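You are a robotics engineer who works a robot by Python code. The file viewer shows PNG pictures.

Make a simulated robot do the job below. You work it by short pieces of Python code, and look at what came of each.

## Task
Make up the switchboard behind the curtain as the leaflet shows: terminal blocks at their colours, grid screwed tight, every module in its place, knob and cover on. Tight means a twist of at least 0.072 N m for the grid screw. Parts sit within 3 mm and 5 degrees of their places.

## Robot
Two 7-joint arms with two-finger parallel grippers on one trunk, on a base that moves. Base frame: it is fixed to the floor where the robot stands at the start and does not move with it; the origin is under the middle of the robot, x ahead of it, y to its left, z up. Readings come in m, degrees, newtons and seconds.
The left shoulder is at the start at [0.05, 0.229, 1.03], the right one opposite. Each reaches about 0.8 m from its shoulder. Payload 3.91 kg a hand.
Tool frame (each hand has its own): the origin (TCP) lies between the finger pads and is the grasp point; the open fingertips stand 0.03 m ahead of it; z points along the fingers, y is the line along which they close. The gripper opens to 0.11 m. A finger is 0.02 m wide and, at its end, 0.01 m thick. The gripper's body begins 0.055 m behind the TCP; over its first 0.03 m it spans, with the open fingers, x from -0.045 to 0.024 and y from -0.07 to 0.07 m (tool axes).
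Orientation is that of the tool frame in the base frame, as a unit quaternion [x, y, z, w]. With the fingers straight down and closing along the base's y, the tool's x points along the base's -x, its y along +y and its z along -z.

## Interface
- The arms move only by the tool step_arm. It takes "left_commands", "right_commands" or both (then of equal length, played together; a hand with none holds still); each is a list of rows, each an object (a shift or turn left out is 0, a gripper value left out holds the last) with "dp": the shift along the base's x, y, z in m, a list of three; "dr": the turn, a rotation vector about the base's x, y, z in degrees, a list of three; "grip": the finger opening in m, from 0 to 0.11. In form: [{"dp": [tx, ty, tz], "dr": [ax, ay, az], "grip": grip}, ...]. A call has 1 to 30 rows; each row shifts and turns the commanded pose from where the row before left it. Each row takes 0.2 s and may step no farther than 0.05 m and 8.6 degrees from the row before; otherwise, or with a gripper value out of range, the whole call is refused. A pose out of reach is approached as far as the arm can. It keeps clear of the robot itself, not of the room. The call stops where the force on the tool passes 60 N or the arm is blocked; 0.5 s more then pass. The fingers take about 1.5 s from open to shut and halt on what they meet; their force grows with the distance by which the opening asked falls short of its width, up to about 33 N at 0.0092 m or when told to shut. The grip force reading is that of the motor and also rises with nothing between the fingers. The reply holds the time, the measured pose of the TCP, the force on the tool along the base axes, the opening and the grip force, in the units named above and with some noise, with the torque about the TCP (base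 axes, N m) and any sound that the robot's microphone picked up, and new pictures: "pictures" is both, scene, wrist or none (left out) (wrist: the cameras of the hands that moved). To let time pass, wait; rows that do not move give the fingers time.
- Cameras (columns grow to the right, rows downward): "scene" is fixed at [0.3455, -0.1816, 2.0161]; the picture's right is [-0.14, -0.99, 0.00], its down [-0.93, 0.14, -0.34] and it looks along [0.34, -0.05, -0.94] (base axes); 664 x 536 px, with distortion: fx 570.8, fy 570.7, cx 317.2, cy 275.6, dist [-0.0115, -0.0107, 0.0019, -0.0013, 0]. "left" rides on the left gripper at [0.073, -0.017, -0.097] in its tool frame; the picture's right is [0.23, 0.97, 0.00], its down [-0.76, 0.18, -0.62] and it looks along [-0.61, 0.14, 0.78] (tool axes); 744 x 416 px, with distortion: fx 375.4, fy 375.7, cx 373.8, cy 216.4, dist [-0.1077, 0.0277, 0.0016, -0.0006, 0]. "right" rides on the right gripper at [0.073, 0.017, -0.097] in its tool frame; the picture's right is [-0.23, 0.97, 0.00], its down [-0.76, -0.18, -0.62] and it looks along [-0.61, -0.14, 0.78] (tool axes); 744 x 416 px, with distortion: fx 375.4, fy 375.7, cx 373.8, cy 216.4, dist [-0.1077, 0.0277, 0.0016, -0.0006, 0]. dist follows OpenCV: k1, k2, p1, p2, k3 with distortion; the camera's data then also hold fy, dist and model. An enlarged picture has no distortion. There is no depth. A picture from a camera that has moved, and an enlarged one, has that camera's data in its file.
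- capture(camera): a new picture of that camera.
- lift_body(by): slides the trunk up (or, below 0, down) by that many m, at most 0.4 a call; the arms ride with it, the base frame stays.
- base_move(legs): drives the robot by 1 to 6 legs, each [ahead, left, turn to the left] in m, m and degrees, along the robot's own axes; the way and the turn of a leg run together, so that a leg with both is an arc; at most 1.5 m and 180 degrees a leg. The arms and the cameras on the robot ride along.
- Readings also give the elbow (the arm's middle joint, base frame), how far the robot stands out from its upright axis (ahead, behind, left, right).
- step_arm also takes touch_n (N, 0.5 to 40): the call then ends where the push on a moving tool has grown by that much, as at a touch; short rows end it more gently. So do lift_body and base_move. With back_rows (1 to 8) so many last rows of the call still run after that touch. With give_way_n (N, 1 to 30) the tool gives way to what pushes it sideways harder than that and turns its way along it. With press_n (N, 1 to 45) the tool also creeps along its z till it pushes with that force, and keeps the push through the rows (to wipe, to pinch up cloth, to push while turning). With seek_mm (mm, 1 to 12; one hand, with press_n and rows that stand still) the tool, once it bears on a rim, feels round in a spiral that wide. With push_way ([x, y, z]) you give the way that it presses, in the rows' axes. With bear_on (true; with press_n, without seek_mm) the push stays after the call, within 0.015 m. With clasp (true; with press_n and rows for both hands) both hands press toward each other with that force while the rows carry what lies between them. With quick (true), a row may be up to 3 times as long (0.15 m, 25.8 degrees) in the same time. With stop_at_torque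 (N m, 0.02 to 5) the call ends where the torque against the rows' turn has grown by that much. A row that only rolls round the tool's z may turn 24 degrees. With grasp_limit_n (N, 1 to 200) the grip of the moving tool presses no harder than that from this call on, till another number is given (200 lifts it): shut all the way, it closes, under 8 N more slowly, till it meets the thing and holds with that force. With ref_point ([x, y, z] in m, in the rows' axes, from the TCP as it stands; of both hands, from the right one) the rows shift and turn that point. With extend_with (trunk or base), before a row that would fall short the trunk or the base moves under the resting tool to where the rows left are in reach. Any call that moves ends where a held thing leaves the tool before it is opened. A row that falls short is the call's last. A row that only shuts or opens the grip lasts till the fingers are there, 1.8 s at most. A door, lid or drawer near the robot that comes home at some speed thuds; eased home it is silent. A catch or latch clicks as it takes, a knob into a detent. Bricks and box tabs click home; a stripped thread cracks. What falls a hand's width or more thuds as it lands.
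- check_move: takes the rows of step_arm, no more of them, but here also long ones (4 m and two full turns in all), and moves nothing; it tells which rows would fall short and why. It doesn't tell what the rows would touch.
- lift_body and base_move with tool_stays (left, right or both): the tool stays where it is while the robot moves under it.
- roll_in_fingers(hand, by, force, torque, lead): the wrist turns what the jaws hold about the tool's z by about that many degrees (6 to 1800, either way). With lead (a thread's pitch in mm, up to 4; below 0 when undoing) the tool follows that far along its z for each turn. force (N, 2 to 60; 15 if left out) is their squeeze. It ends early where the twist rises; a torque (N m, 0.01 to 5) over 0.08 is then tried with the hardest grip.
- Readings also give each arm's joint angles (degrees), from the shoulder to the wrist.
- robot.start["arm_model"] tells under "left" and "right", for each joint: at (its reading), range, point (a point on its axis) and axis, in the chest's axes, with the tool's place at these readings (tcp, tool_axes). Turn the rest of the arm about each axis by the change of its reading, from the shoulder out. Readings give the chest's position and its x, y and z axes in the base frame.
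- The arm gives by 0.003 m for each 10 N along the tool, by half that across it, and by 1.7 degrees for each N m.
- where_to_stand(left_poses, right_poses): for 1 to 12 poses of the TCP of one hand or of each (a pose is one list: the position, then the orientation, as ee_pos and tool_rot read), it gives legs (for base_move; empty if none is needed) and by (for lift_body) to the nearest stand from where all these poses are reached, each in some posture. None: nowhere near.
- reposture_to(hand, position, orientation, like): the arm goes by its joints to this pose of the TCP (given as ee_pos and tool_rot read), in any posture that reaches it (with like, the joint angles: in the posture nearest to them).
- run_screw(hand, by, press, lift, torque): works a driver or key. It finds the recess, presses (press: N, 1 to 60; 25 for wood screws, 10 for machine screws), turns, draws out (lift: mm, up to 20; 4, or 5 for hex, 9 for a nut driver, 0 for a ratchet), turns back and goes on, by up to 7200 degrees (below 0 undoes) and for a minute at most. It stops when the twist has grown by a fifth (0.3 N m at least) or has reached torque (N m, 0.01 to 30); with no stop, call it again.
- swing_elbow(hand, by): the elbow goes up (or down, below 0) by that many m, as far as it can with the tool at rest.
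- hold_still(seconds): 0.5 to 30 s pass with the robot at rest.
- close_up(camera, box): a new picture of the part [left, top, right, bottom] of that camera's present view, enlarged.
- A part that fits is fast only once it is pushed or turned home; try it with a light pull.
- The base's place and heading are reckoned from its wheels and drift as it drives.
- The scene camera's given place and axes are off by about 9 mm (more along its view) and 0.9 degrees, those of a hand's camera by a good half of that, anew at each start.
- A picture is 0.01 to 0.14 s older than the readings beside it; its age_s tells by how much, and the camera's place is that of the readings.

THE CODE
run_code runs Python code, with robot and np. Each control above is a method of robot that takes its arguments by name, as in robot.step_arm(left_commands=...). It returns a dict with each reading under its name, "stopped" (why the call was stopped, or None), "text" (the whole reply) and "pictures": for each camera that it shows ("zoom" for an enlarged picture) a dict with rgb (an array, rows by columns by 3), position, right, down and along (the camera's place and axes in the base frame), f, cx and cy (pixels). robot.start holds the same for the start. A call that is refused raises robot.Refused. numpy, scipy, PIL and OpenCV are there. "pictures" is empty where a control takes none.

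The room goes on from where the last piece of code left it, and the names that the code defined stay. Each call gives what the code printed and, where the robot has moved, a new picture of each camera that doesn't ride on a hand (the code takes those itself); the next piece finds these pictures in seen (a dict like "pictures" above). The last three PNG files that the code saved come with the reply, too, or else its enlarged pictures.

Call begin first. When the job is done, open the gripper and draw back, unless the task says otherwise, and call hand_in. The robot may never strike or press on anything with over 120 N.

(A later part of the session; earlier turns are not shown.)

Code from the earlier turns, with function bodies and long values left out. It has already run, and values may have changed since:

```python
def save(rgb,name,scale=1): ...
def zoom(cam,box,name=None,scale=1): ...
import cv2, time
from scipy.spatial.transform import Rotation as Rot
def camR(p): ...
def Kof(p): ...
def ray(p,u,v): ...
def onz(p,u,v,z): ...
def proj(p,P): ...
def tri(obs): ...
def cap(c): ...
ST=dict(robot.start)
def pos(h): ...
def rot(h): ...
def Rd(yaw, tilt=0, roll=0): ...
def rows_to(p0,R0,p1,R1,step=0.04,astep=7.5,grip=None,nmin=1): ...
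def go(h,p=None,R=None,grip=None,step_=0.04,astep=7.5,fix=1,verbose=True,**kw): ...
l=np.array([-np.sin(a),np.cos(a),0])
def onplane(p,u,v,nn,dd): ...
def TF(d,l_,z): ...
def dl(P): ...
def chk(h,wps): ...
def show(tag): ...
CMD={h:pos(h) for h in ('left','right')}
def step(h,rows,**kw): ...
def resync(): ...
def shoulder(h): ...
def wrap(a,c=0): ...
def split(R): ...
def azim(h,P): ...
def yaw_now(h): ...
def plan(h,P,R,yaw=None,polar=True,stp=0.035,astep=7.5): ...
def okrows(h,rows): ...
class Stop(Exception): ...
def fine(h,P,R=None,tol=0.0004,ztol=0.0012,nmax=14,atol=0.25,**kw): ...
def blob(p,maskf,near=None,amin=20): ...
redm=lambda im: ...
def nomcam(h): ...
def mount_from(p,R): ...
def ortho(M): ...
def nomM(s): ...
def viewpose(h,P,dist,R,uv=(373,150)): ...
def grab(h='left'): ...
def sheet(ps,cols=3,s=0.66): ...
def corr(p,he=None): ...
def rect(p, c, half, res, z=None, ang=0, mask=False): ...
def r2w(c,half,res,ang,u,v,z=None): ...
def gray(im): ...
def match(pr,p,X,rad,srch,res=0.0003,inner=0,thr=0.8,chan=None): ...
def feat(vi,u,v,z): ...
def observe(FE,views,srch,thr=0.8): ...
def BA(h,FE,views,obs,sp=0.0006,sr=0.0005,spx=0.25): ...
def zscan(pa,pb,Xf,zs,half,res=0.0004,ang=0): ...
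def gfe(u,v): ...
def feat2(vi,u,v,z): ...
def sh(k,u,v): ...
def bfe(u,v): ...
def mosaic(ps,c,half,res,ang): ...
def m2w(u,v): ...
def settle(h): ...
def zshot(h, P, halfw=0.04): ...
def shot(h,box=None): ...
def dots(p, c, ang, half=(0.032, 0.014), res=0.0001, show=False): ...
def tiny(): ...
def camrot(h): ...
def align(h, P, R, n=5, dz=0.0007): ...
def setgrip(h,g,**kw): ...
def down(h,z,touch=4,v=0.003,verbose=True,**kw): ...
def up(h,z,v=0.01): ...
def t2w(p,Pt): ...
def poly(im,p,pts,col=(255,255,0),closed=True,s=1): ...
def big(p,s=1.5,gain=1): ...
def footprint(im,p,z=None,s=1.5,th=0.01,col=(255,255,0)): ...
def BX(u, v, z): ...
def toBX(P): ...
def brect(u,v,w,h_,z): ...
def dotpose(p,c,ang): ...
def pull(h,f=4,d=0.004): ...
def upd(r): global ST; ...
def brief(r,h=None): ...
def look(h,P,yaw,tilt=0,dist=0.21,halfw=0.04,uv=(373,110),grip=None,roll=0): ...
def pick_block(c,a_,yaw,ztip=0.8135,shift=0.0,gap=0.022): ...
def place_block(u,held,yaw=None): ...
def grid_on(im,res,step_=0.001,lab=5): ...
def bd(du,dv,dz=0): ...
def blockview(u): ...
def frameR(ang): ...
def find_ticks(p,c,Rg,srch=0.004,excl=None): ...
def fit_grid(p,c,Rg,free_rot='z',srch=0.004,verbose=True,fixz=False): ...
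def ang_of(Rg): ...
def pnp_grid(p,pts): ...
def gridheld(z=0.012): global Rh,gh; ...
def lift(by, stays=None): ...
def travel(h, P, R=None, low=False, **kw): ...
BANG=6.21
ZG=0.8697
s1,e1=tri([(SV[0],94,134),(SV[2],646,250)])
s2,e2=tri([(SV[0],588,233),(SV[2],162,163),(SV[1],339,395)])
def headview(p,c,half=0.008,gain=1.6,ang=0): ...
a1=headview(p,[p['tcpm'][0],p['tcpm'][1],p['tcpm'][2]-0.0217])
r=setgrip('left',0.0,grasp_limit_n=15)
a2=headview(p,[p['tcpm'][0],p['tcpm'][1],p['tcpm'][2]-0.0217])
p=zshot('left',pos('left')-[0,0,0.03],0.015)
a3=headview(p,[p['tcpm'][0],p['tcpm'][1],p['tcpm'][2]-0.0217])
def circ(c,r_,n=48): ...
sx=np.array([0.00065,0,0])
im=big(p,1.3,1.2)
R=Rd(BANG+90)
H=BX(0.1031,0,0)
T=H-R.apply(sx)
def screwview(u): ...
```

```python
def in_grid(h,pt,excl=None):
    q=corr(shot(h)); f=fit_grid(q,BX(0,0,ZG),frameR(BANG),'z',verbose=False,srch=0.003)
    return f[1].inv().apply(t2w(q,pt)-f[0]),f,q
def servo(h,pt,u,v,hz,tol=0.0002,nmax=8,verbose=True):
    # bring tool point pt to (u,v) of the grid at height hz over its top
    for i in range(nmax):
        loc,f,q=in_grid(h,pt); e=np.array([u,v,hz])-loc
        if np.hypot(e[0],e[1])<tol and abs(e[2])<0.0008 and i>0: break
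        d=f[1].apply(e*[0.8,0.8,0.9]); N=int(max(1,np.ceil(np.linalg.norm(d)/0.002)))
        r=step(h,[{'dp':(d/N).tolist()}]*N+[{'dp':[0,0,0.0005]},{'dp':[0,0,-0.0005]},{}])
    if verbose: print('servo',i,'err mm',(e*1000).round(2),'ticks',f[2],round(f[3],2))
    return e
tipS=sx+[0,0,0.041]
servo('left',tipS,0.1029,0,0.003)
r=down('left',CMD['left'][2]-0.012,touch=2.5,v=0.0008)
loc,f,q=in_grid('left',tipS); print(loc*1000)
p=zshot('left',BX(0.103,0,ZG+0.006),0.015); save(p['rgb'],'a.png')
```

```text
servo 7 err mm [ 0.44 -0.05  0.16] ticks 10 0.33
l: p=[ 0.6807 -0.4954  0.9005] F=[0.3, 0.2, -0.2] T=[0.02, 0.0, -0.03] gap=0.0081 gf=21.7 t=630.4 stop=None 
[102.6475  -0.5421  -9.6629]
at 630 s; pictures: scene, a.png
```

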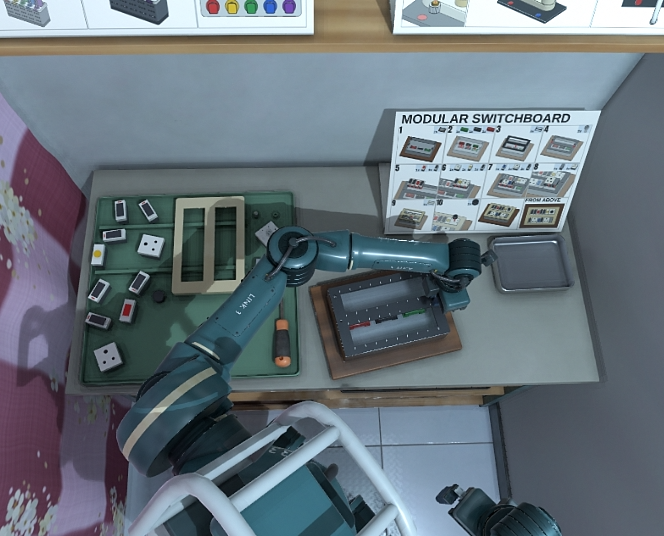

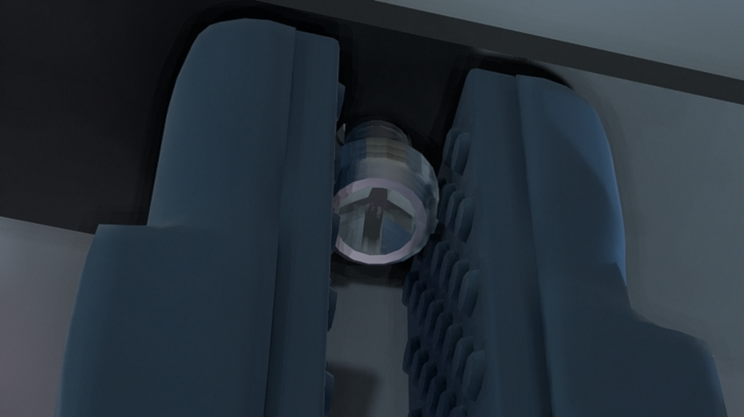

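```python
setgrip('left',0.016); up('left',0.91,v=0.004)
p1=zshot('left',BX(0.103,0,ZG+0.006),0.012); loc,f,q=in_grid('left',tipS)
for k in ('position','tcpm'): p1[k]=q[k]
c=f[0]+f[1].apply([0.103,0,0]); im=big(p1,1.4,1.5)
poly(im,p1,circ(c,0.003),(0,255,0),s=1.4)
for z in (0.004,0.006,0.008,0.010): poly(im,p1,circ(c+[0,0,z],0.0036),s=1.4)
save(im,'a.png')
```

```text
at 632 s; pictures: scene, a.png
```

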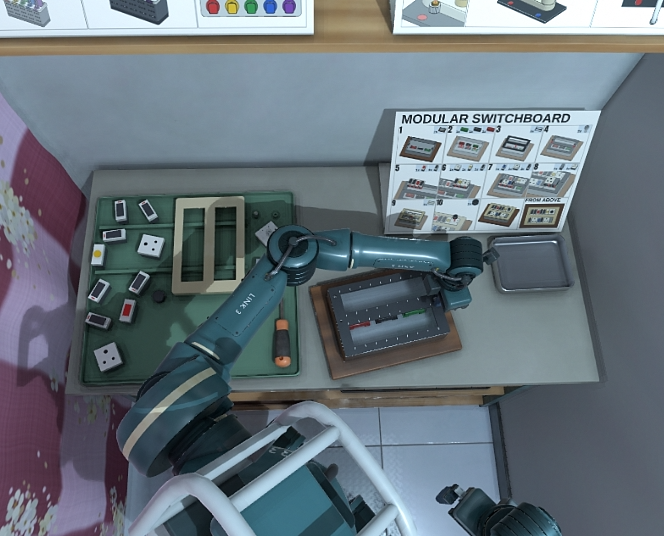

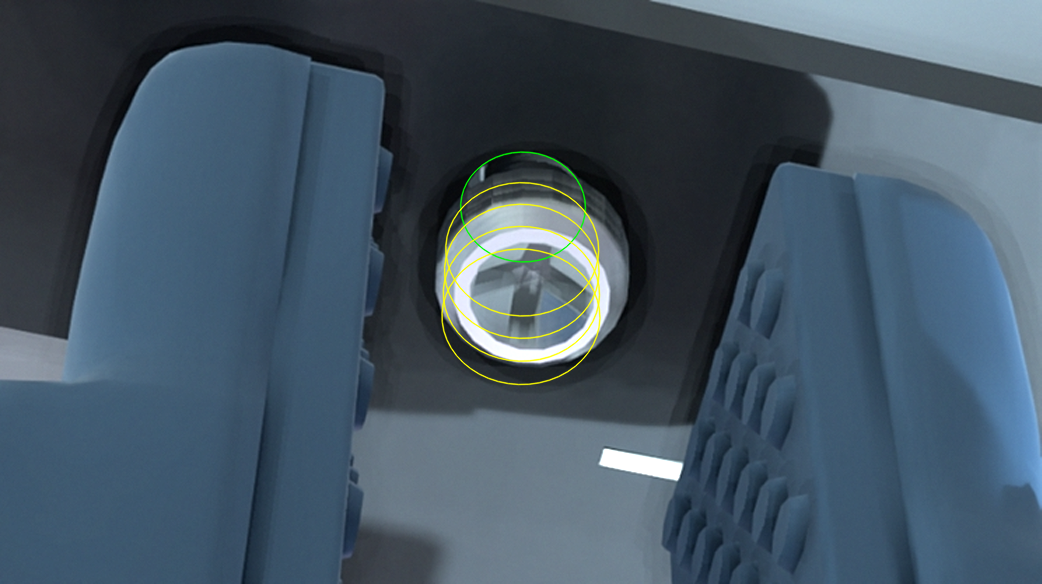

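```python
up('left',0.94,v=0.015)
R=Rd(-7)
travel('left',TF(0.85,-0.1,0.94),Rd(20),yaw=20)
travel('left',[s2[0],s2[1],0.89],R,yaw=-7,grip=0.016,stp=0.025)
print(align('left',[s2[0],s2[1],0.862],R,n=4))
r=down('left',0.8447,touch=3,v=0.002)
def headfind(p,c,srch=0.003):
    # centre of the 7.2 mm top ring of a screw head in the rectified view
    res=0.00005; im=gray(rect(p,c,0.008,res)); im=cv2.GaussianBlur(im,(0,0),1.5); gx=cv2.Sobel(im,cv2.CV_32F,1,0); gy=cv2.Sobel(im,cv2.CV_32F,0,1)
    t=np.linspace(0,2*np.pi,90,endpoint=False); best=(-1,)
    k=int(srch/res)
    for dx in range(-k,k+1,2):
        for dy in range(-k,k+1,2):
            s=0
            for r_ in (72,55):
                x=np.round(160+dx+r_*np.cos(t)).astype(int); y=np.round(160+dy+r_*np.sin(t)).astype(int)
                s+=np.sqrt(abs(gx[y,x]*np.cos(t)+gy[y,x]*np.sin(t))).mean()
            if s>best[0]: best=(s,dx,dy)
    return r2w(c,0.008,res,0,160+best[1],160+best[2])
p=zshot('left',s2,0.015); c=p['tcpm']-[0,0,0.0217]; hc=headfind(p,c); print((hc-c)*1000); a1=headview(p,c)
d=(hc-c)*[1,1,0]
step('left',[{'dp':d.tolist()},{'dp':[0,0,0.0005]},{'dp':[0,0,-0.0005]},{}])
p=zshot('left',s2,0.015); c=p['tcpm']-[0,0,0.0217]; hc=headfind(p,c); print((hc-c)*1000); a2=headview(p,c)
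save(np.hstack([a1,a2]),'a.png')
```

```text
(array([ 0.1368,  0.3494, -0.0451]), array([ 0.0503,  0.0897, -0.3873]))
l: p=[ 0.953  -0.1361  0.8436] F=[-0.6, 0.1, 0.7] T=[-0.01, -0.03, 0.0] gap=0.0161 gf=0.1 t=644.4 stop=None 
[0.9 0.9 0. ]
[0.1 0.  0. ]
at 645 s; pictures: scene, a.png
```

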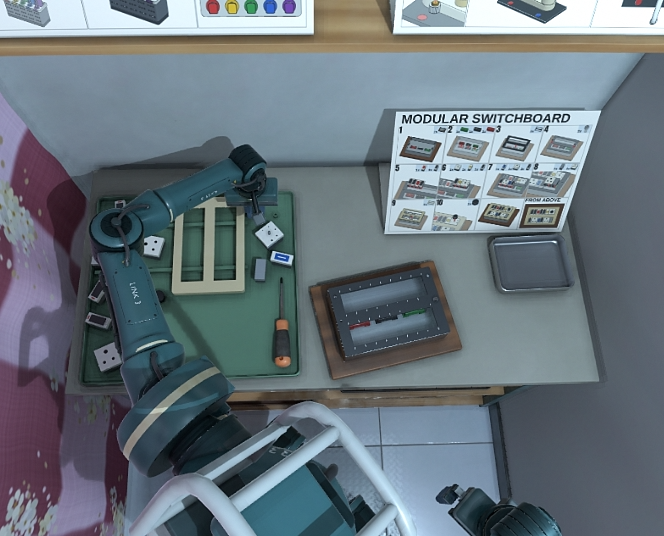

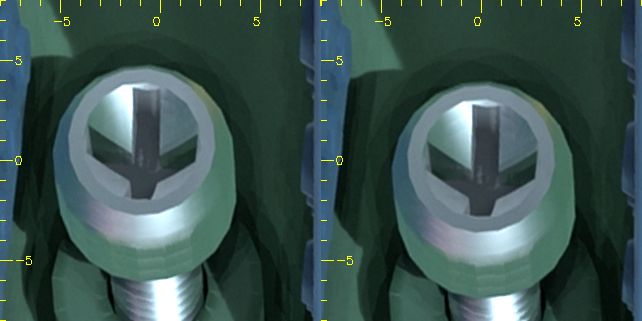

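```python
zs=[p['tcpm'][2]]
r=setgrip('left',0.0,grasp_limit_n=15); print(brief(r,'left'))
p=zshot('left',s2,0.015); zs.append(p['tcpm'][2]); print(zs); hz=np.mean(zs)-0.8232
up('left',0.862,v=0.002); up('left',0.89,v=0.006); settle('left')
p=zshot('left',pos('left')-[0,0,0.03],0.015); c=p['tcpm']-[0,0,hz]; hc=headfind(p,c); sx=p['Rt'].inv().apply(hc-p['tcpm']); print(sx*1000); sx=sx*[1,0,0]
im=big(p,1.3,1.2)
for z,r_ in ((hz,0.0036),(hz+0.0037,0.0045),(hz+0.0193,0.0025)): poly(im,p,t2w(p,circ(sx+[0,0,z],r_)),s=1.3)
save(im[50:450,300:700],'b.png'); tipS=sx+[0,0,hz+0.0193]
up('left',0.94,v=0.02)
R=Rd(BANG-90); T=BX(-0.1031,0,0)-R.apply(sx)
travel('left',T+[0,0,0.94],R,yaw=-84,stp=0.025); print(ST['left_joint angles'])
travel('left',T+[0,0,0.92],R,yaw=-84,stp=0.01)
print(align('left',T+[0,0,0.917],R,n=3))
servo('left',tipS,-0.1032,-0.0001,0.005)
loc=screwview(-0.1031)
```

```text
l: p=[ 0.9532 -0.1369  0.8451] F=[0.8, 0.4, 0.4] T=[0.01, -0.02, 0.05] gap=0.0079 gf=22.8 t=646.8 stop=None 
[np.float64(0.8430956800766016), np.float64(0.8438154779683276)]
[ 0.9116  0.0298 20.2553]
[85.4, 51.3, -90.0, 118.7, -94.3, 88.5, -144.0]
(array([ 0.8775,  0.4015, -0.7035]), array([-0.0366, -0.1422, -0.1277]))
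servo 7 err mm [-0.88  0.44 -0.03] ticks 9 0.09
tip in grid frame mm [-103.7236    0.3811    5.2338] (9, np.float64(0.1764935518329201))
at 667 s; pictures: scene, b.png, a.png
```

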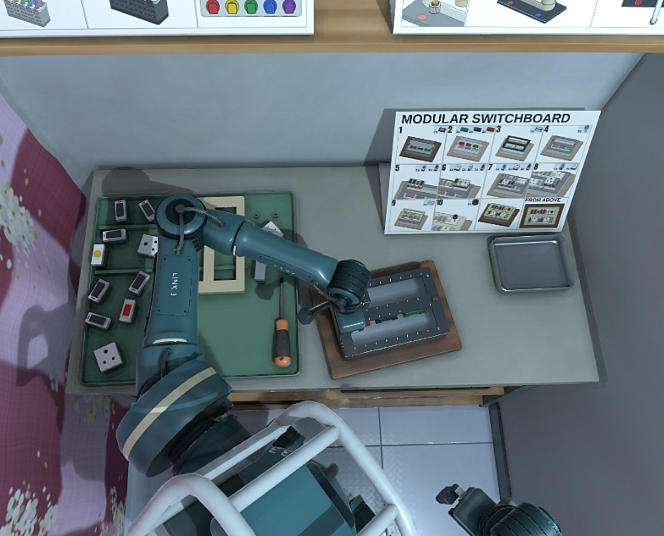

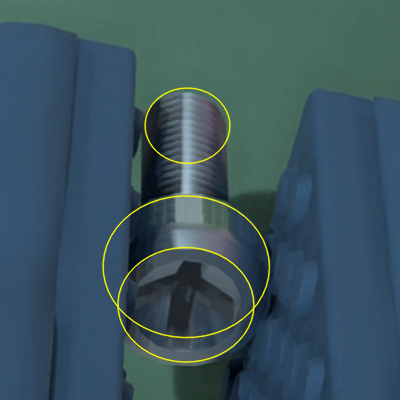

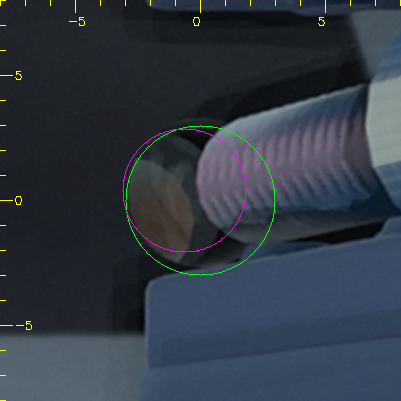

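```python
tipS=tipS+[-0.0002,-0.0002,0]
def servo(h,pt,u,v,hz,tol=0.0002,nmax=10,verbose=True,gain=0.5,log=False,dz=0.0005):
    for i in range(nmax+1):
        loc,f,q=in_grid(h,pt); e=np.array([u,v,hz])-loc
        if log: print((e*1000).round(2))
        if (np.hypot(e[0],e[1])<tol and abs(e[2])<0.001) or i==nmax: break
        g=gain if np.hypot(e[0],e[1])<0.0012 else 0.75
        d=f[1].apply(e*[g,g,0.8]); N=int(max(1,np.ceil(np.linalg.norm(d)/0.002)))
        r=step(h,[{'dp':(d/N).tolist()}]*N+([{'dp':[0,0,dz]},{'dp':[0,0,-dz]}] if dz else [])+[{}])
    if verbose: print('servo',i,'err mm',(e*1000).round(2),'ticks',f[2],round(f[3],2))
    return e
servo('left',tipS,-0.1032,-0.0001,0.004,tol=0,nmax=8,log=True)
print('no dither')
servo('left',tipS,-0.1032,-0.0001,0.004,tol=0,nmax=8,log=True,dz=0)
tiny()
```

```text
[ 0.32 -0.28 -1.07]
[ 0.35 -0.35  0.09]
[-0.69 -0.04 -0.  ]
[0.55 0.86 0.03]
[ 0.07  0.01 -0.65]
[-0.02 -0.01  0.18]
[ 0.01 -0.02 -0.26]
[-0.03 -0.04  0.12]
[-0.13  0.03  0.12]
servo 8 err mm [-0.13  0.03  0.12] ticks 9 0.28
no dither
[-0.13  0.03  0.13]
[0.05 0.02 0.68]
[0.16 0.02 0.34]
[ 0.04 -0.02 -0.17]
[-0.96  0.08 -0.17]
[-0.94  0.22 -0.21]
[ 0.06  0.05 -0.36]
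[0.14 0.16 0.23]
[0.11 0.2  0.75]
servo 8 err mm [0.11 0.2  0.75] ticks 10 0.34
at 679 s; pictures: scene, a.png
```

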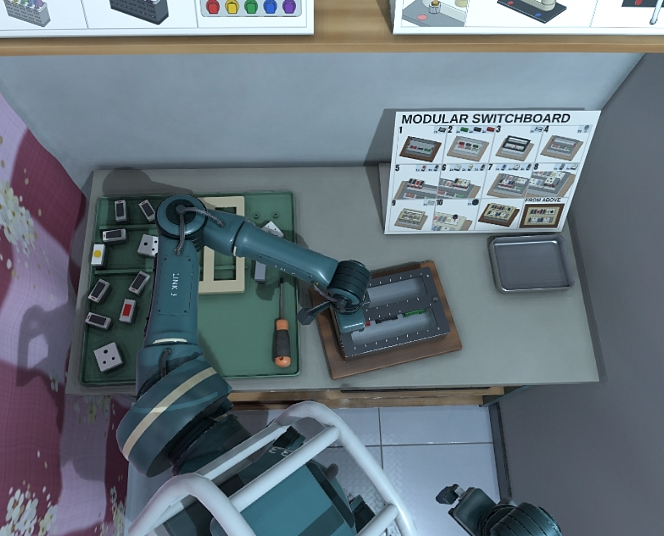

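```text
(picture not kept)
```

```python
r=down('left',CMD['left'][2]-0.0115,touch=2.5,v=0.001)
loc,f,q=in_grid('left',tipS); print(loc*1000)
p=zshot('left',BX(-0.103,0,ZG+0.006),0.015); save(p['rgb'],'a.png')
```

```text
l: p=[ 0.6592 -0.2901  0.9021] F=[-0.5, 0.1, -0.6] T=[0.0, 0.03, -0.03] gap=0.0079 gf=21.7 t=681.6 stop=None 
[-103.4275    0.2507   -7.768 ]
at 682 s; pictures: scene, a.png
```

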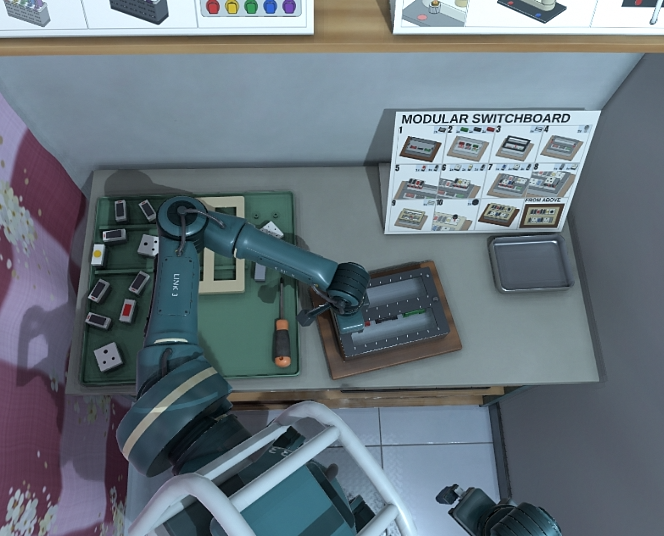

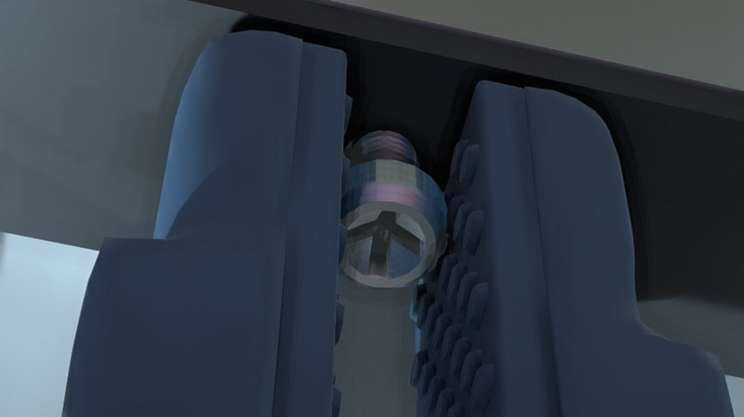

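```python
r=down('left',CMD['left'][2]-0.001,touch=2.5,v=0.001)
setgrip('left',0.016); up('left',0.912,v=0.004)
def screwcheck(u):
    p1=zshot('left',BX(u,0,ZG+0.006),0.012); loc,f,q=in_grid('left',tipS)
    for k in ('position','tcpm'): p1[k]=q[k]
    c=f[0]+f[1].apply([u,0,0]); im=big(p1,1.0,1.5)
    poly(im,p1,circ(c,0.003),(0,255,0),s=1.0)
    for z in (0.004,0.008): poly(im,p1,circ(c+[0,0,z],0.0036),s=1.0)
    return im[60:360,220:520]
im0=screwcheck(-0.103)
up('left',0.95,v=0.015)
SD=TF(0.71,-0.085,0.8175)
DV=[]
for yaw in (83,-7):
    R=Rd(yaw,-15); travel('left',viewpose('left',SD,0.28,R,uv=(373,130)),R,yaw=yaw,grip=0.11); settle('left'); DV.append(corr(shot('left')))
save(np.vstack([grid_on(rect(p,SD,(0.125,0.03),0.0002,ang=83),0.0002,0.002) for p in DV]),'a.png'); save(im0,'b.png')
```

```text
l: p=[ 0.6577 -0.2905  0.9003] F=[0.5, -0.5, -0.3] T=[0.01, 0.0, -0.03] gap=0.0079 gf=22.2 t=682.3 stop=None
at 695 s; pictures: scene, a.png, b.png
```

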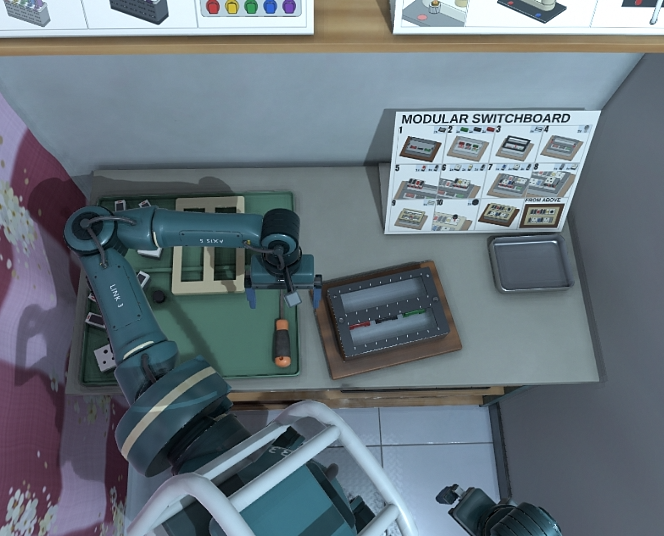

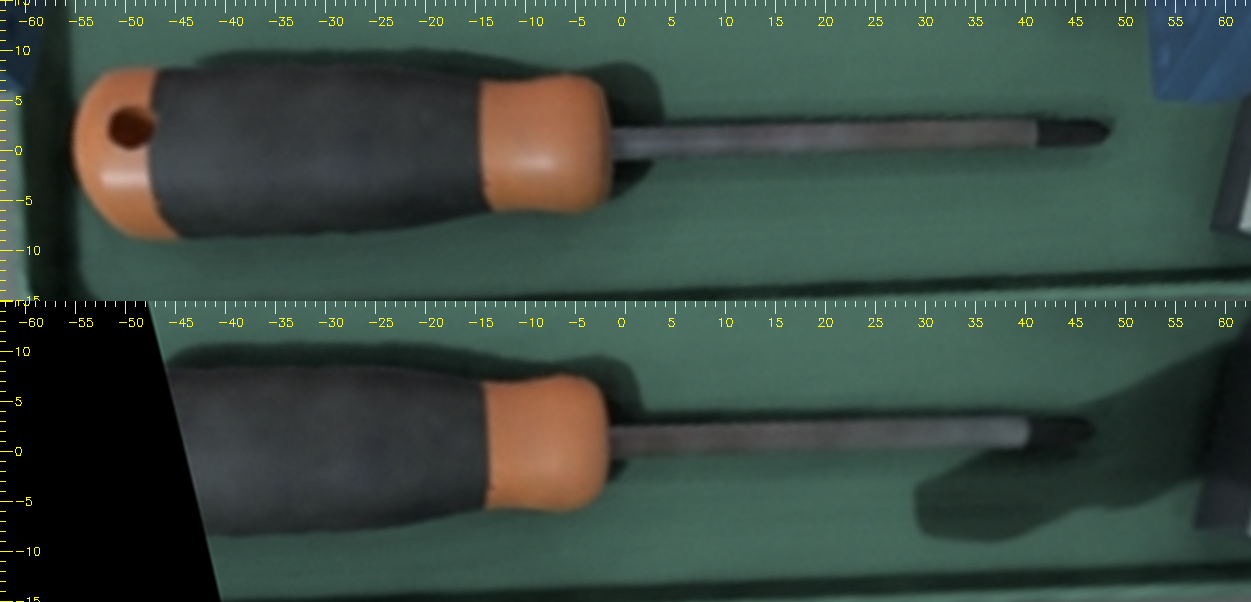

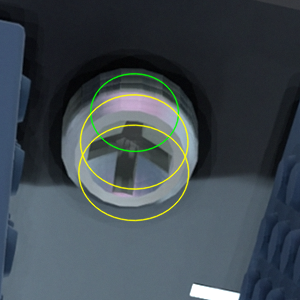

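```python
def rp(k,u,v): return (DV[k],*proj(DV[k],r2w(SD,(0.125,0.03),0.0002,83,u,v))[0])
tipD,e=tri([rp(0,1110,130),rp(1,1092,428-301)]); print(dl(tipD),e)
X_,e=tri([rp(0,1036,133),rp(1,1029,431-301)]); print(dl(X_),e)
print([dl(p['position']) for p in DV])
p=look('left',TF(0.70,-0.095,0.815),83,tilt=25,dist=0.24,halfw=0.075,uv=(373,110))
save(p['rgb'],'a.png',1.4); DV.append(p)
save(grid_on(rect(p,TF(0.71,-0.085,0.8175),(0.125,0.04),0.0002,ang=83),0.0002,0.002),'b.png'); print(dl(p['position']))
```

```text
[ 0.8104 -0.0788  0.8045] [0.0003, 0.0003]
[ 0.7934 -0.0805  0.8121] [0.0001, 0.0001]
[array([ 0.7351, -0.1324,  1.0862]), array([ 0.6607, -0.1088,  1.0883])]
[ 0.7184 -0.2673  0.9731]
at 699 s; pictures: scene, a.png, b.png
```

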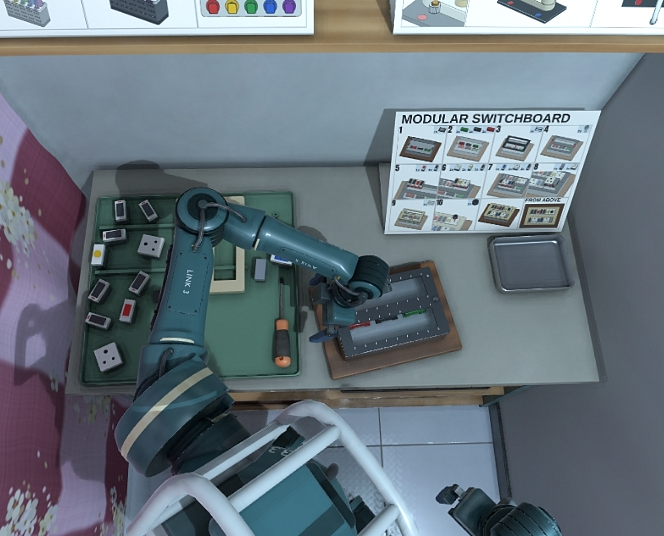

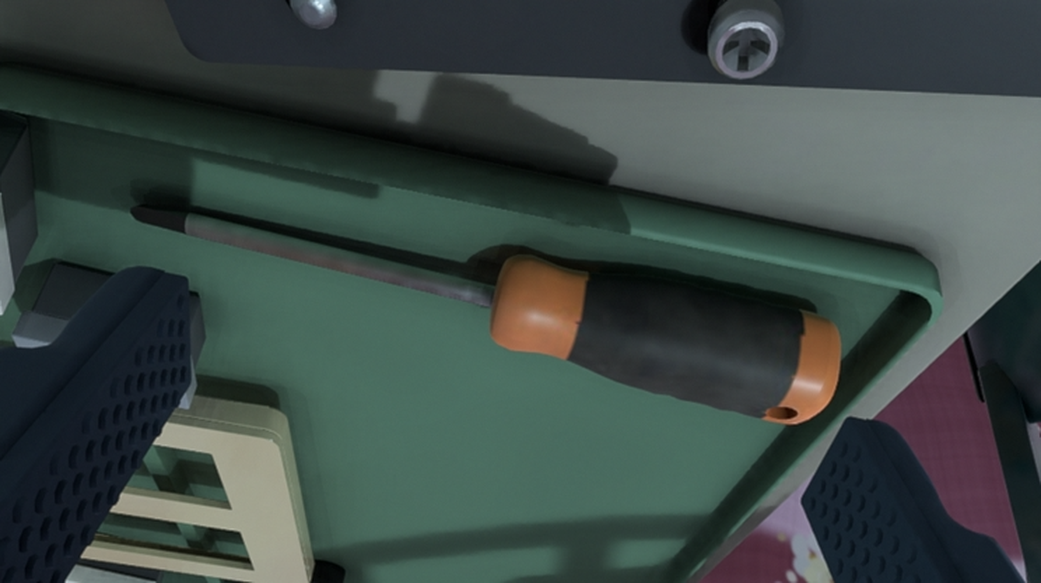

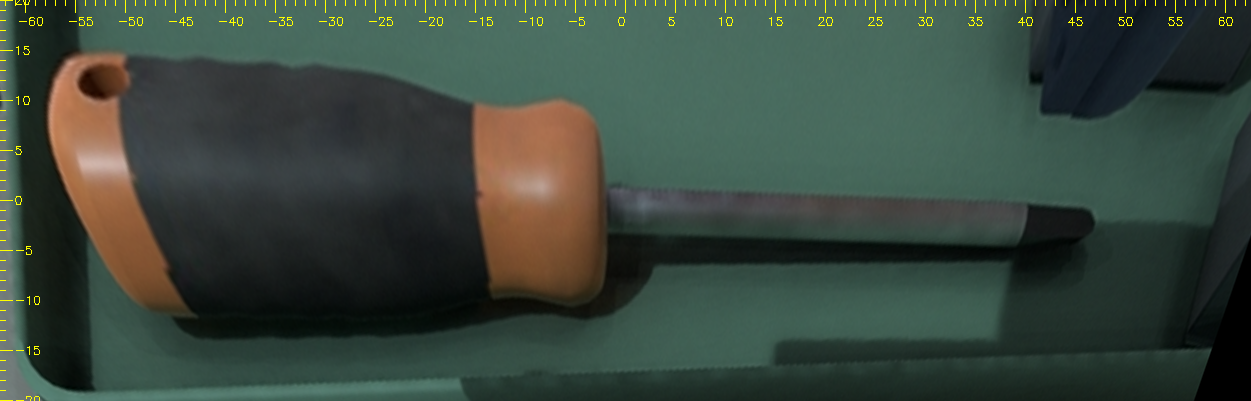

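```python
def rp3(u,v): return (DV[2],*proj(DV[2],r2w(TF(0.71,-0.085,0.8175),(0.125,0.04),0.0002,83,u,v))[0])
tipD,e=tri([rp(0,1110,130),rp3(1094,224)]); print('tip',dl(tipD),e)
jn,e=tri([rp(0,612,143),rp3(607,208)]); print('junction',dl(jn),e)
re,e=tri([rp(0,165,153),rp3(160,186)]); print('rear',dl(re),e)
print('rim',dl(onz(*rp3(500,377),0.816)))
axD=(tipD-re)/np.linalg.norm(tipD-re); print(dl(axD),np.degrees(np.arcsin(axD[2])))
travel('left',TF(0.75,-0.25,1.0),Rd(60),yaw=60)
travel('left',TF(0.92,0.1,1.05),Rd(120),yaw=120)
lift(-0.03,'both')
hd=np.degrees(np.arctan2(axD[1],axD[0])); print(hd)
gp=jn-0.019*axD; print(dl(gp))
for tilt in (0,10,20):
    R=Rd(hd,tilt); P=gp+[0,0,-0.009]-R.apply([0,0,0.03])
    print(tilt,chk('right',[(np.array([0.45,-0.33,1.05]),Rd(-30,0)),(P+[0,0,0.12],R),(P,R)]))
```

```text
tip [ 0.8092 -0.0791  0.8081] [0.0003, 0.0003]
junction [ 0.7066 -0.083   0.8143] [0.0005, 0.0005]
rear [ 0.6193 -0.0862  0.8208] [0.0001, 0.0001]
rim [ 0.6847 -0.119   0.816 ]
[ 0.9971  0.037  -0.0666] -3.820013425381406
lift [0.2693, -0.0957, 1.1299] [ 0.9243 -0.0129  1.0512] [ 0.259  -0.4127  1.1356] None
-4.872424160625126
[ 0.6877 -0.0837  0.8156]
0 right hand would fall short: row 2, 3 (row 2: joint 2 at its end (1 is at the shoulder); short by 0.065 m and 6.0 degrees; no clear posture reaches the last pose from here; it does with the base 0.071 m ahead and 0.071 to the left; it does with the tool turned by [19.0, -23.0, 0.0] degrees about the base axes; with extend_with the robot looks for a place from which the rows are in reach)
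10 right hand would fall short: row 2, 3 (row 2: joint 2 at its end (1 is at the shoulder); short by 0.043 m and 4.0 degrees; no clear posture reaches the last pose from here; it does with the base 0.071 m ahead and 0.071 to the left; it does with the tool turned by [10.0, -11.0, 2.0] degrees about the base axes; with extend_with the robot looks for a place from which the rows are in reach)
20 right hand would fall short: row 2, 3 (row 2: joint 2 at its end (1 is at the shoulder); short by 0.018 m and 2.0 degrees; no clear posture reaches the last pose from here; it does with the base 0.071 m ahead and 0.071 to the left; it does with the tool turned by [14.0, -1.0, 5.0] degrees about the base axes; with extend_with the robot looks for a place from which the rows are in reach)
at 704 s; pictures: scene
```

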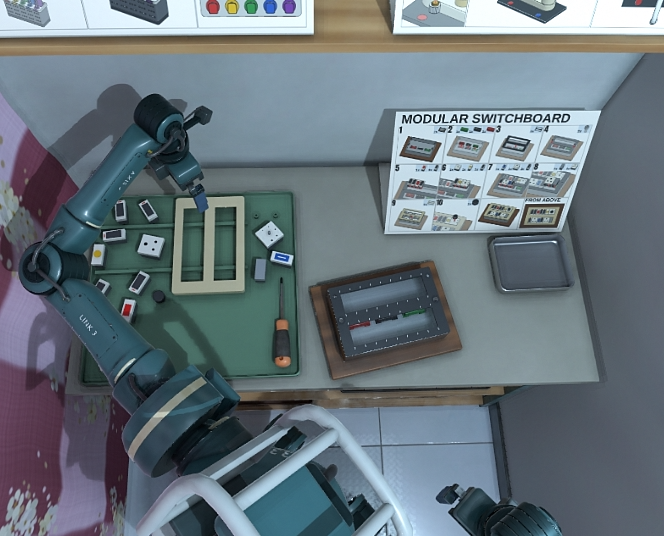

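```python
lift(0.11,'both')
Hc=np.array([0.66,-0.285,1.03])   # neck of the driver at the hand-over
RRa=Rd(0,105)*Rot.from_euler('z',90,degrees=True); RRb=Rd(0,90)*Rot.from_euler('z',180,degrees=True)
print(RRa.as_matrix().round(2),RRb.as_matrix().round(2))
Pa=Hc-RRa.apply([0,0,0.016])
print(ST['right_joint angles'])
print(chk('right',[(np.array([0.48,-0.38,1.05]),Rd(-10,90)),(Pa-RRa.apply([0,0,0.09]),RRa),(Pa,RRa),(Pa+[0,0,0.01],RRb)]))
gp=re+axD*(0.648-0.6193); print(dl(gp))
R=Rd(hd,-3.8); P=gp+[0,0,-0.0115]-R.apply([0,0,0.03]); print(P)
print(okrows('left',plan('left',P+[0,0,0.08],R,-5)))
```

```text
lift [0.2682, -0.0946, 1.2034] [ 0.923  -0.013   1.0519] [ 0.2588 -0.4127  1.1349] None
[[ 0.   -0.26  0.97]
 [ 1.    0.    0.  ]
 [-0.    0.97  0.26]] [[ 0.  0.  1.]
 [ 0. -1.  0.]
 [ 1.  0. -0.]]
[122.6, 62.4, -90.9, 142.8, -58.6, 94.6, -98.2]
right hand would fall short: row 1, 2, 3, 4, 5, 6, 7 (row 1: joint 4 at its end (1 is at the shoulder); short by 0.113 m and 47.0 degrees; another posture of the arm reaches the last pose; with extend_with the robot looks for a place from which the rows are in reach)
[ 0.6479 -0.0851  0.8189]
[ 0.6347 -0.1636  0.8374]
(True, 'every row is in reach')
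at 706 s; pictures: scene
```

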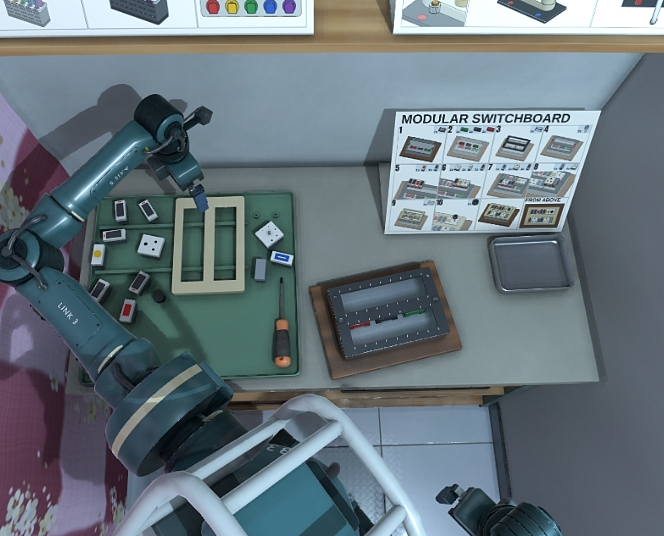

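```python
W=[(np.array([0.42,-0.46,1.05]),Rd(-30,0)),(np.array([0.54,-0.46,1.02]),Rd(-15,50)),(np.array([0.60,-0.42,1.05]),Rd(0,100)),(Pa-RRa.apply([0,0,0.07]),RRa),(Pa,RRa),(Pa+[0,0,0.01],RRb)]
print(chk('right',W))
```

```text
right hand would fall short: row 5, 6, 7, 8 (row 5: the arm would meet the robot's body; short by 0.036 m and 23.0 degrees; another posture of the arm reaches the last pose; with extend_with the robot looks for a place from which the rows are in reach)
at 706 s; pictures: scene
```

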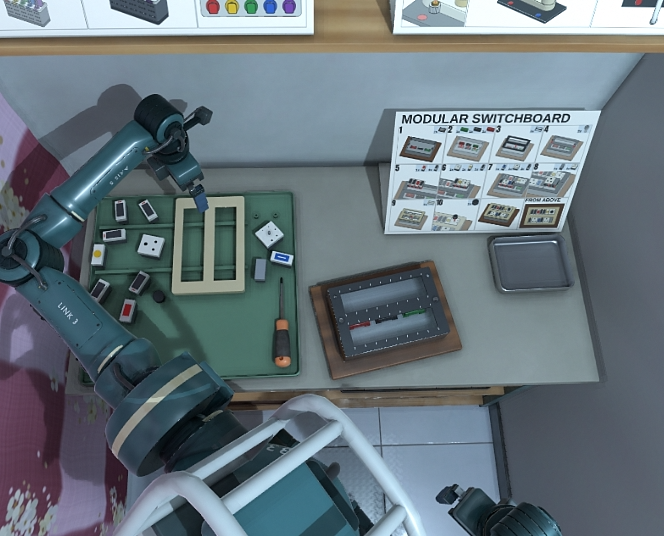

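```python
def Wp(Hc,hdg,tl):
    RRa=Rd(hdg,tl)*Rot.from_euler('z',90,degrees=True); RRb=Rd(hdg,90)*Rot.from_euler('z',180,degrees=True); Pa=Hc-RRa.apply([0,0,0.016])
    return [(np.array([0.42,-0.46,1.05]),Rd(-30,0)),(np.array([0.54,-0.48,1.03]),Rd(-10,50)),(np.array([0.58,-0.46,1.05]),Rd(hdg,95)),(Pa-RRa.apply([0,0,0.07]),RRa),(Pa,RRa),(Pa+[0,0,0.01],RRb)]
for y in (-0.33,-0.38,-0.42):
    for hdg in (5,25):
        for tl in (105,92):
            print(y,hdg,tl,chk('right',Wp(np.array([0.66,y,1.04]),hdg,tl))[:130])
```

```text
-0.33 5 105 right hand would fall short: row 7 (row 7: the arm would meet the robot's body; short by 0.004 m and 31.0 degrees; another posture
-0.33 5 92 right hand would fall short: row 8 (row 8: the arm would meet the robot's body; short by 0.005 m and 42.0 degrees; another posture
-0.33 25 105 every row is in reach
-0.33 25 92 every row is in reach
-0.38 5 105 right hand would fall short: row 7 (row 7: the arm would meet the robot's body; short by 0.001 m and 8.0 degrees; another posture 
-0.38 5 92 every row is in reach
-0.38 25 105 every row is in reach
-0.38 25 92 every row is in reach
-0.42 5 105 every row is in reach
-0.42 5 92 every row is in reach
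-0.42 25 105 every row is in reach
-0.42 25 92 every row is in reach
at 706 s; pictures: scene
```

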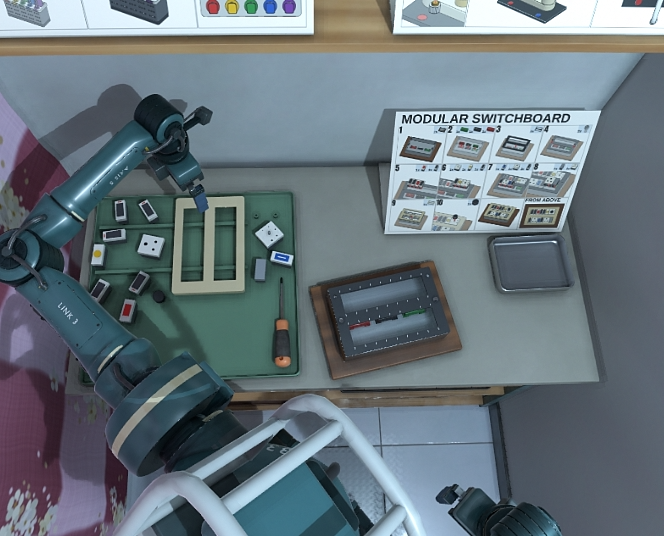

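```python
R=Rd(hd,-3.8); Pg=gp+[0,0,-0.0115]-R.apply([0,0,0.03])+0.0006*l; PgD,RgD=Pg.copy(),R
travel('left',TF(0.78,-0.09,0.96),Rd(20),yaw=20,grip=0.039)
travel('left',Pg+[0,0,0.07],R,yaw=-5,stp=0.02)
print(align('left',Pg+[0,0,0.04],R,n=4),ST['left_finger_gap'])
p=zshot('left',gp,0.04); im=big(p,1.3); footprint(im,p,0.816,s=1.3); save(im,'a.png')
```

```text
(array([-0.0496, -0.2096,  0.8818]), array([ 0.4449,  0.0849, -0.0136])) 0.039
at 716 s; pictures: scene, a.png
```

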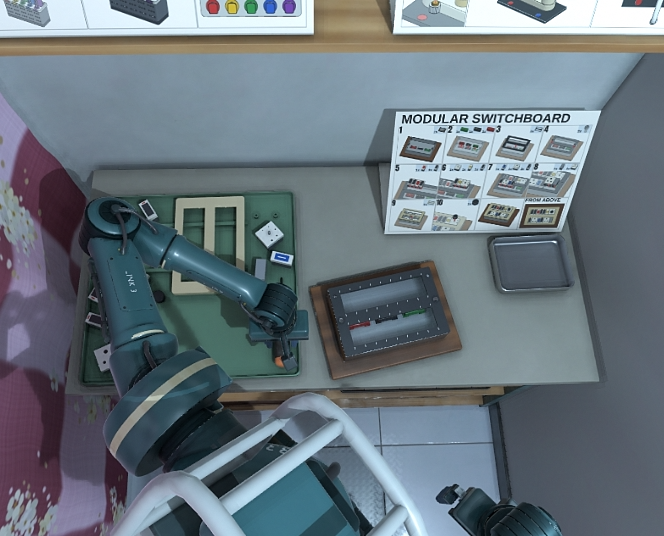

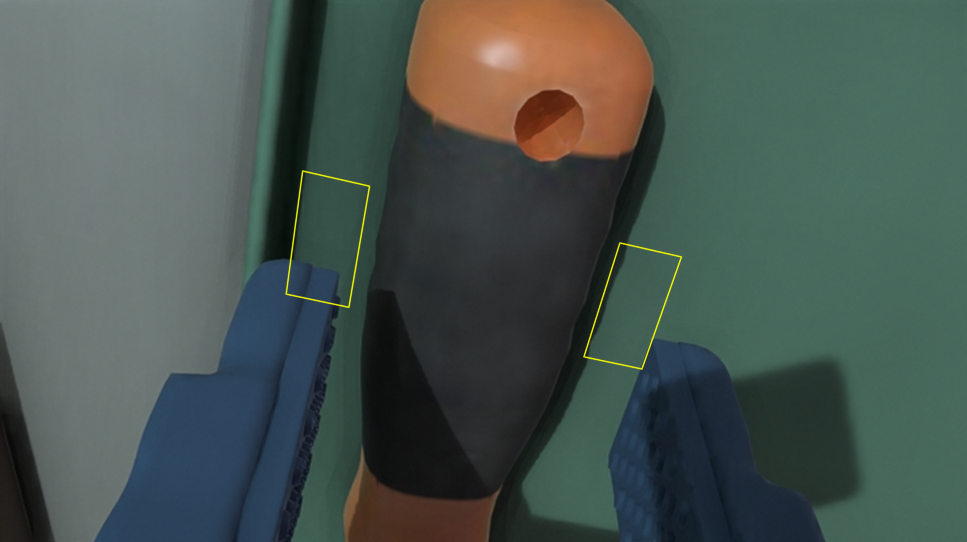

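```python
r=down('left',Pg[2],touch=3,v=0.003)
if not r['stopped']:
    r=setgrip('left',0.0,grasp_limit_n=200); print(brief(r,'left'))
    p0=corr(shot('left')); DL={k:p0['Rt'].inv().apply(v-p0['tcpm']) for k,v in dict(tip=tipD,jn=jn,re=re).items()}; print(DL)
    up('left',0.86,v=0.004); up('left',0.95,v=0.015); settle('left'); print(brief({},'left'))
    p=corr(shot('left')); im=big(p,1.3); poly(im,p,t2w(p,[DL['re'],DL['jn'],DL['tip']]),closed=False,s=1.3); save(im,'a.png')
```

```text
l: p=[ 0.6341 -0.1616  0.8378] F=[0.1, 0.1, 0.7] T=[-0.01, -0.03, 0.01] gap=0.039 gf=0.0 t=719.1 stop=None 
l: p=[ 0.6341 -0.1616  0.8378] F=[-1.2, 0.4, -0.5] T=[0.03, -0.04, -0.01] gap=0.033 gf=33.2 t=720.4 stop=None 
{'tip': array([-0.1612, -0.0015,  0.0195]), 'jn': array([-0.0583, -0.0017,  0.0198]), 're': array([ 0.0293, -0.0018,  0.0188])}
l: p=[ 0.6353 -0.1616  0.9507] F=[-0.1, 0.1, 0.0] T=[0.03, 0.03, -0.01] gap=0.0329 gf=32.5 t=724.4 stop=None
at 724 s; pictures: scene, a.png
```

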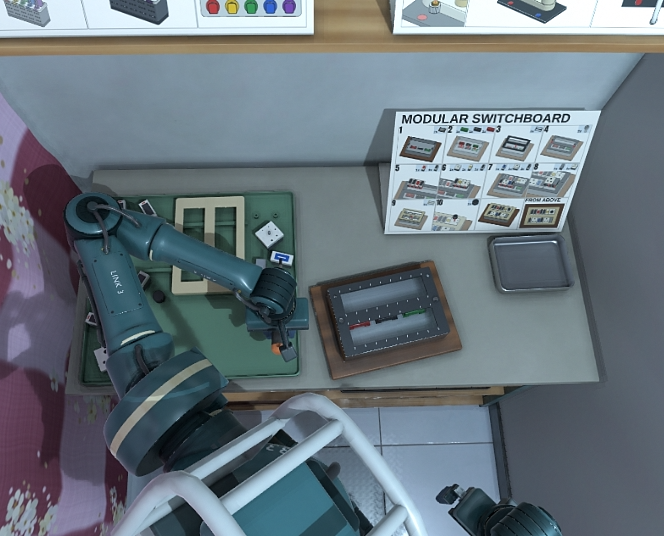

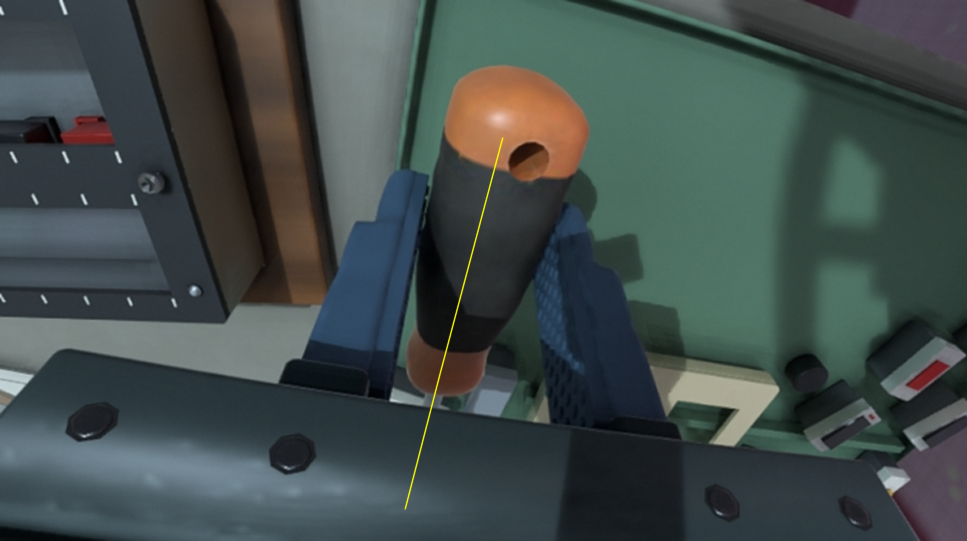

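```python
def lin(h,P,R,stp=0.03,astep=7.5,grip=None,check=True,**kw):
    rows=rows_to(CMD[h],rot(h),np.array(P,float),R,stp,astep,grip)
    if check:
        ok,t=okrows(h,rows)
        if not ok: raise Stop('unreachable: '+t)
    r=step(h,rows,**kw); e=np.linalg.norm(np.array(P)-pos(h))
    if r['stopped'] or e>0.005: print(brief(r,h),f'err={e*1000:.1f}')
    if r['stopped'] and 'touch_n' not in kw: raise Stop(r['stopped'])
    return r
resync()
Hc=np.array([0.66,-0.35,1.04]); W=Wp(Hc,25,105); RRa=W[4][1]; RRb=W[5][1]; Pa=W[4][0]
travel('left',TF(0.78,-0.09,1.0),Rd(60),yaw=60,stp=0.02,astep=5)
for P,R in W[:4]: lin('right',P,R,grip=0.06)
print(brief({}),ST['right_joint angles'],ST['right_elbow'])
neckL=np.array([-0.041,0,0.0193]); RL=Rd(115,0,15); PL=Hc-RL.apply(neckL)
travel('left',PL+[0.05,0.025,0.01],RL,yaw=115,stp=0.02,astep=5)
travel('left',PL,RL,yaw=115,stp=0.01,touch_n=4,verbose=True)
p=shot('right'); save(p['rgb'],'a.png',1.3)
```

```text
l: p=[ 0.7633 -0.1858  0.9992] F=[-0.4, 0.1, -0.6] T=[-0.01, 0.01, 0.0] gap=0.0329 gf=33.4 r: p=[ 0.5843 -0.385   1.0162] F=[-0.3, 0.5, -1.0] T=[-0.02, -0.01, -0.01] gap=0.0598 gf=0.2 t=736.6 stop=None  [65.8, 30.1, -104.7, 98.3, -118.9, -37.3, -87.5] [0.159, -0.5577, 1.0854]
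l: p=[ 0.6822 -0.3858  1.0571] F=[0.4, 0.1, -0.6] T=[0.02, 0.0, -0.03] gap=0.0329 gf=33.5 t=742.2 stop=None  err=1.8
at 742 s; pictures: scene, a.png
```

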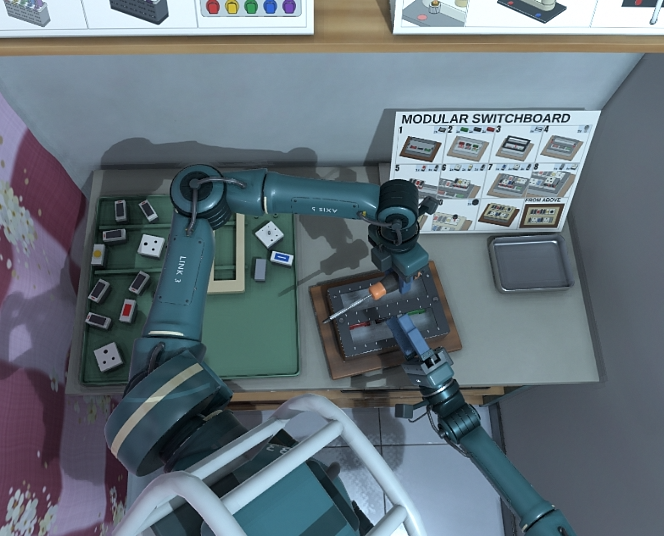

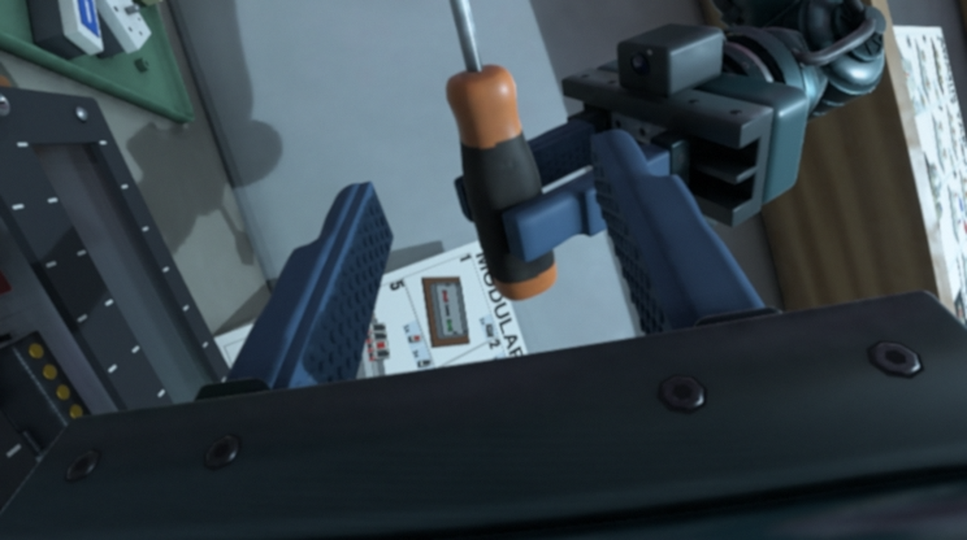

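```python
print(align('left',PL,RL,n=2))
r=lin('right',Pa-RRa.apply([0,0,0.0]),RRa,stp=0.004,touch_n=3); print(brief(r))
print(align('right',Pa,RRa,n=3))
p=shot('right'); save(p['rgb'],'a.png',1.2); p=corr(shot('left')); save(p['rgb'],'b.png',1.2)
print(rot('right').inv().apply(t2w(p,neckL)-pos('right'))*1000)
```

```text
(array([0.6974, 0.1529, 0.165 ]), array([ 0.2787, -0.2675,  0.3281]))
l: p=[ 0.6827 -0.3853  1.0583] F=[-0.4, -0.4, 0.4] T=[-0.04, -0.02, -0.03] gap=0.0329 gf=33.4 r: p=[ 0.6457 -0.3572  1.035 ] F=[0.4, 0.9, -0.9] T=[-0.02, 0.01, 0.03] gap=0.0598 gf=0.1 t=747.8 stop=None 
(array([ 0.3446, -0.8439,  0.4387]), array([0.4196, 0.2021, 0.3548]))
[ 0.3894 -1.1114 16.8302]
at 750 s; pictures: scene, a.png, b.png
```

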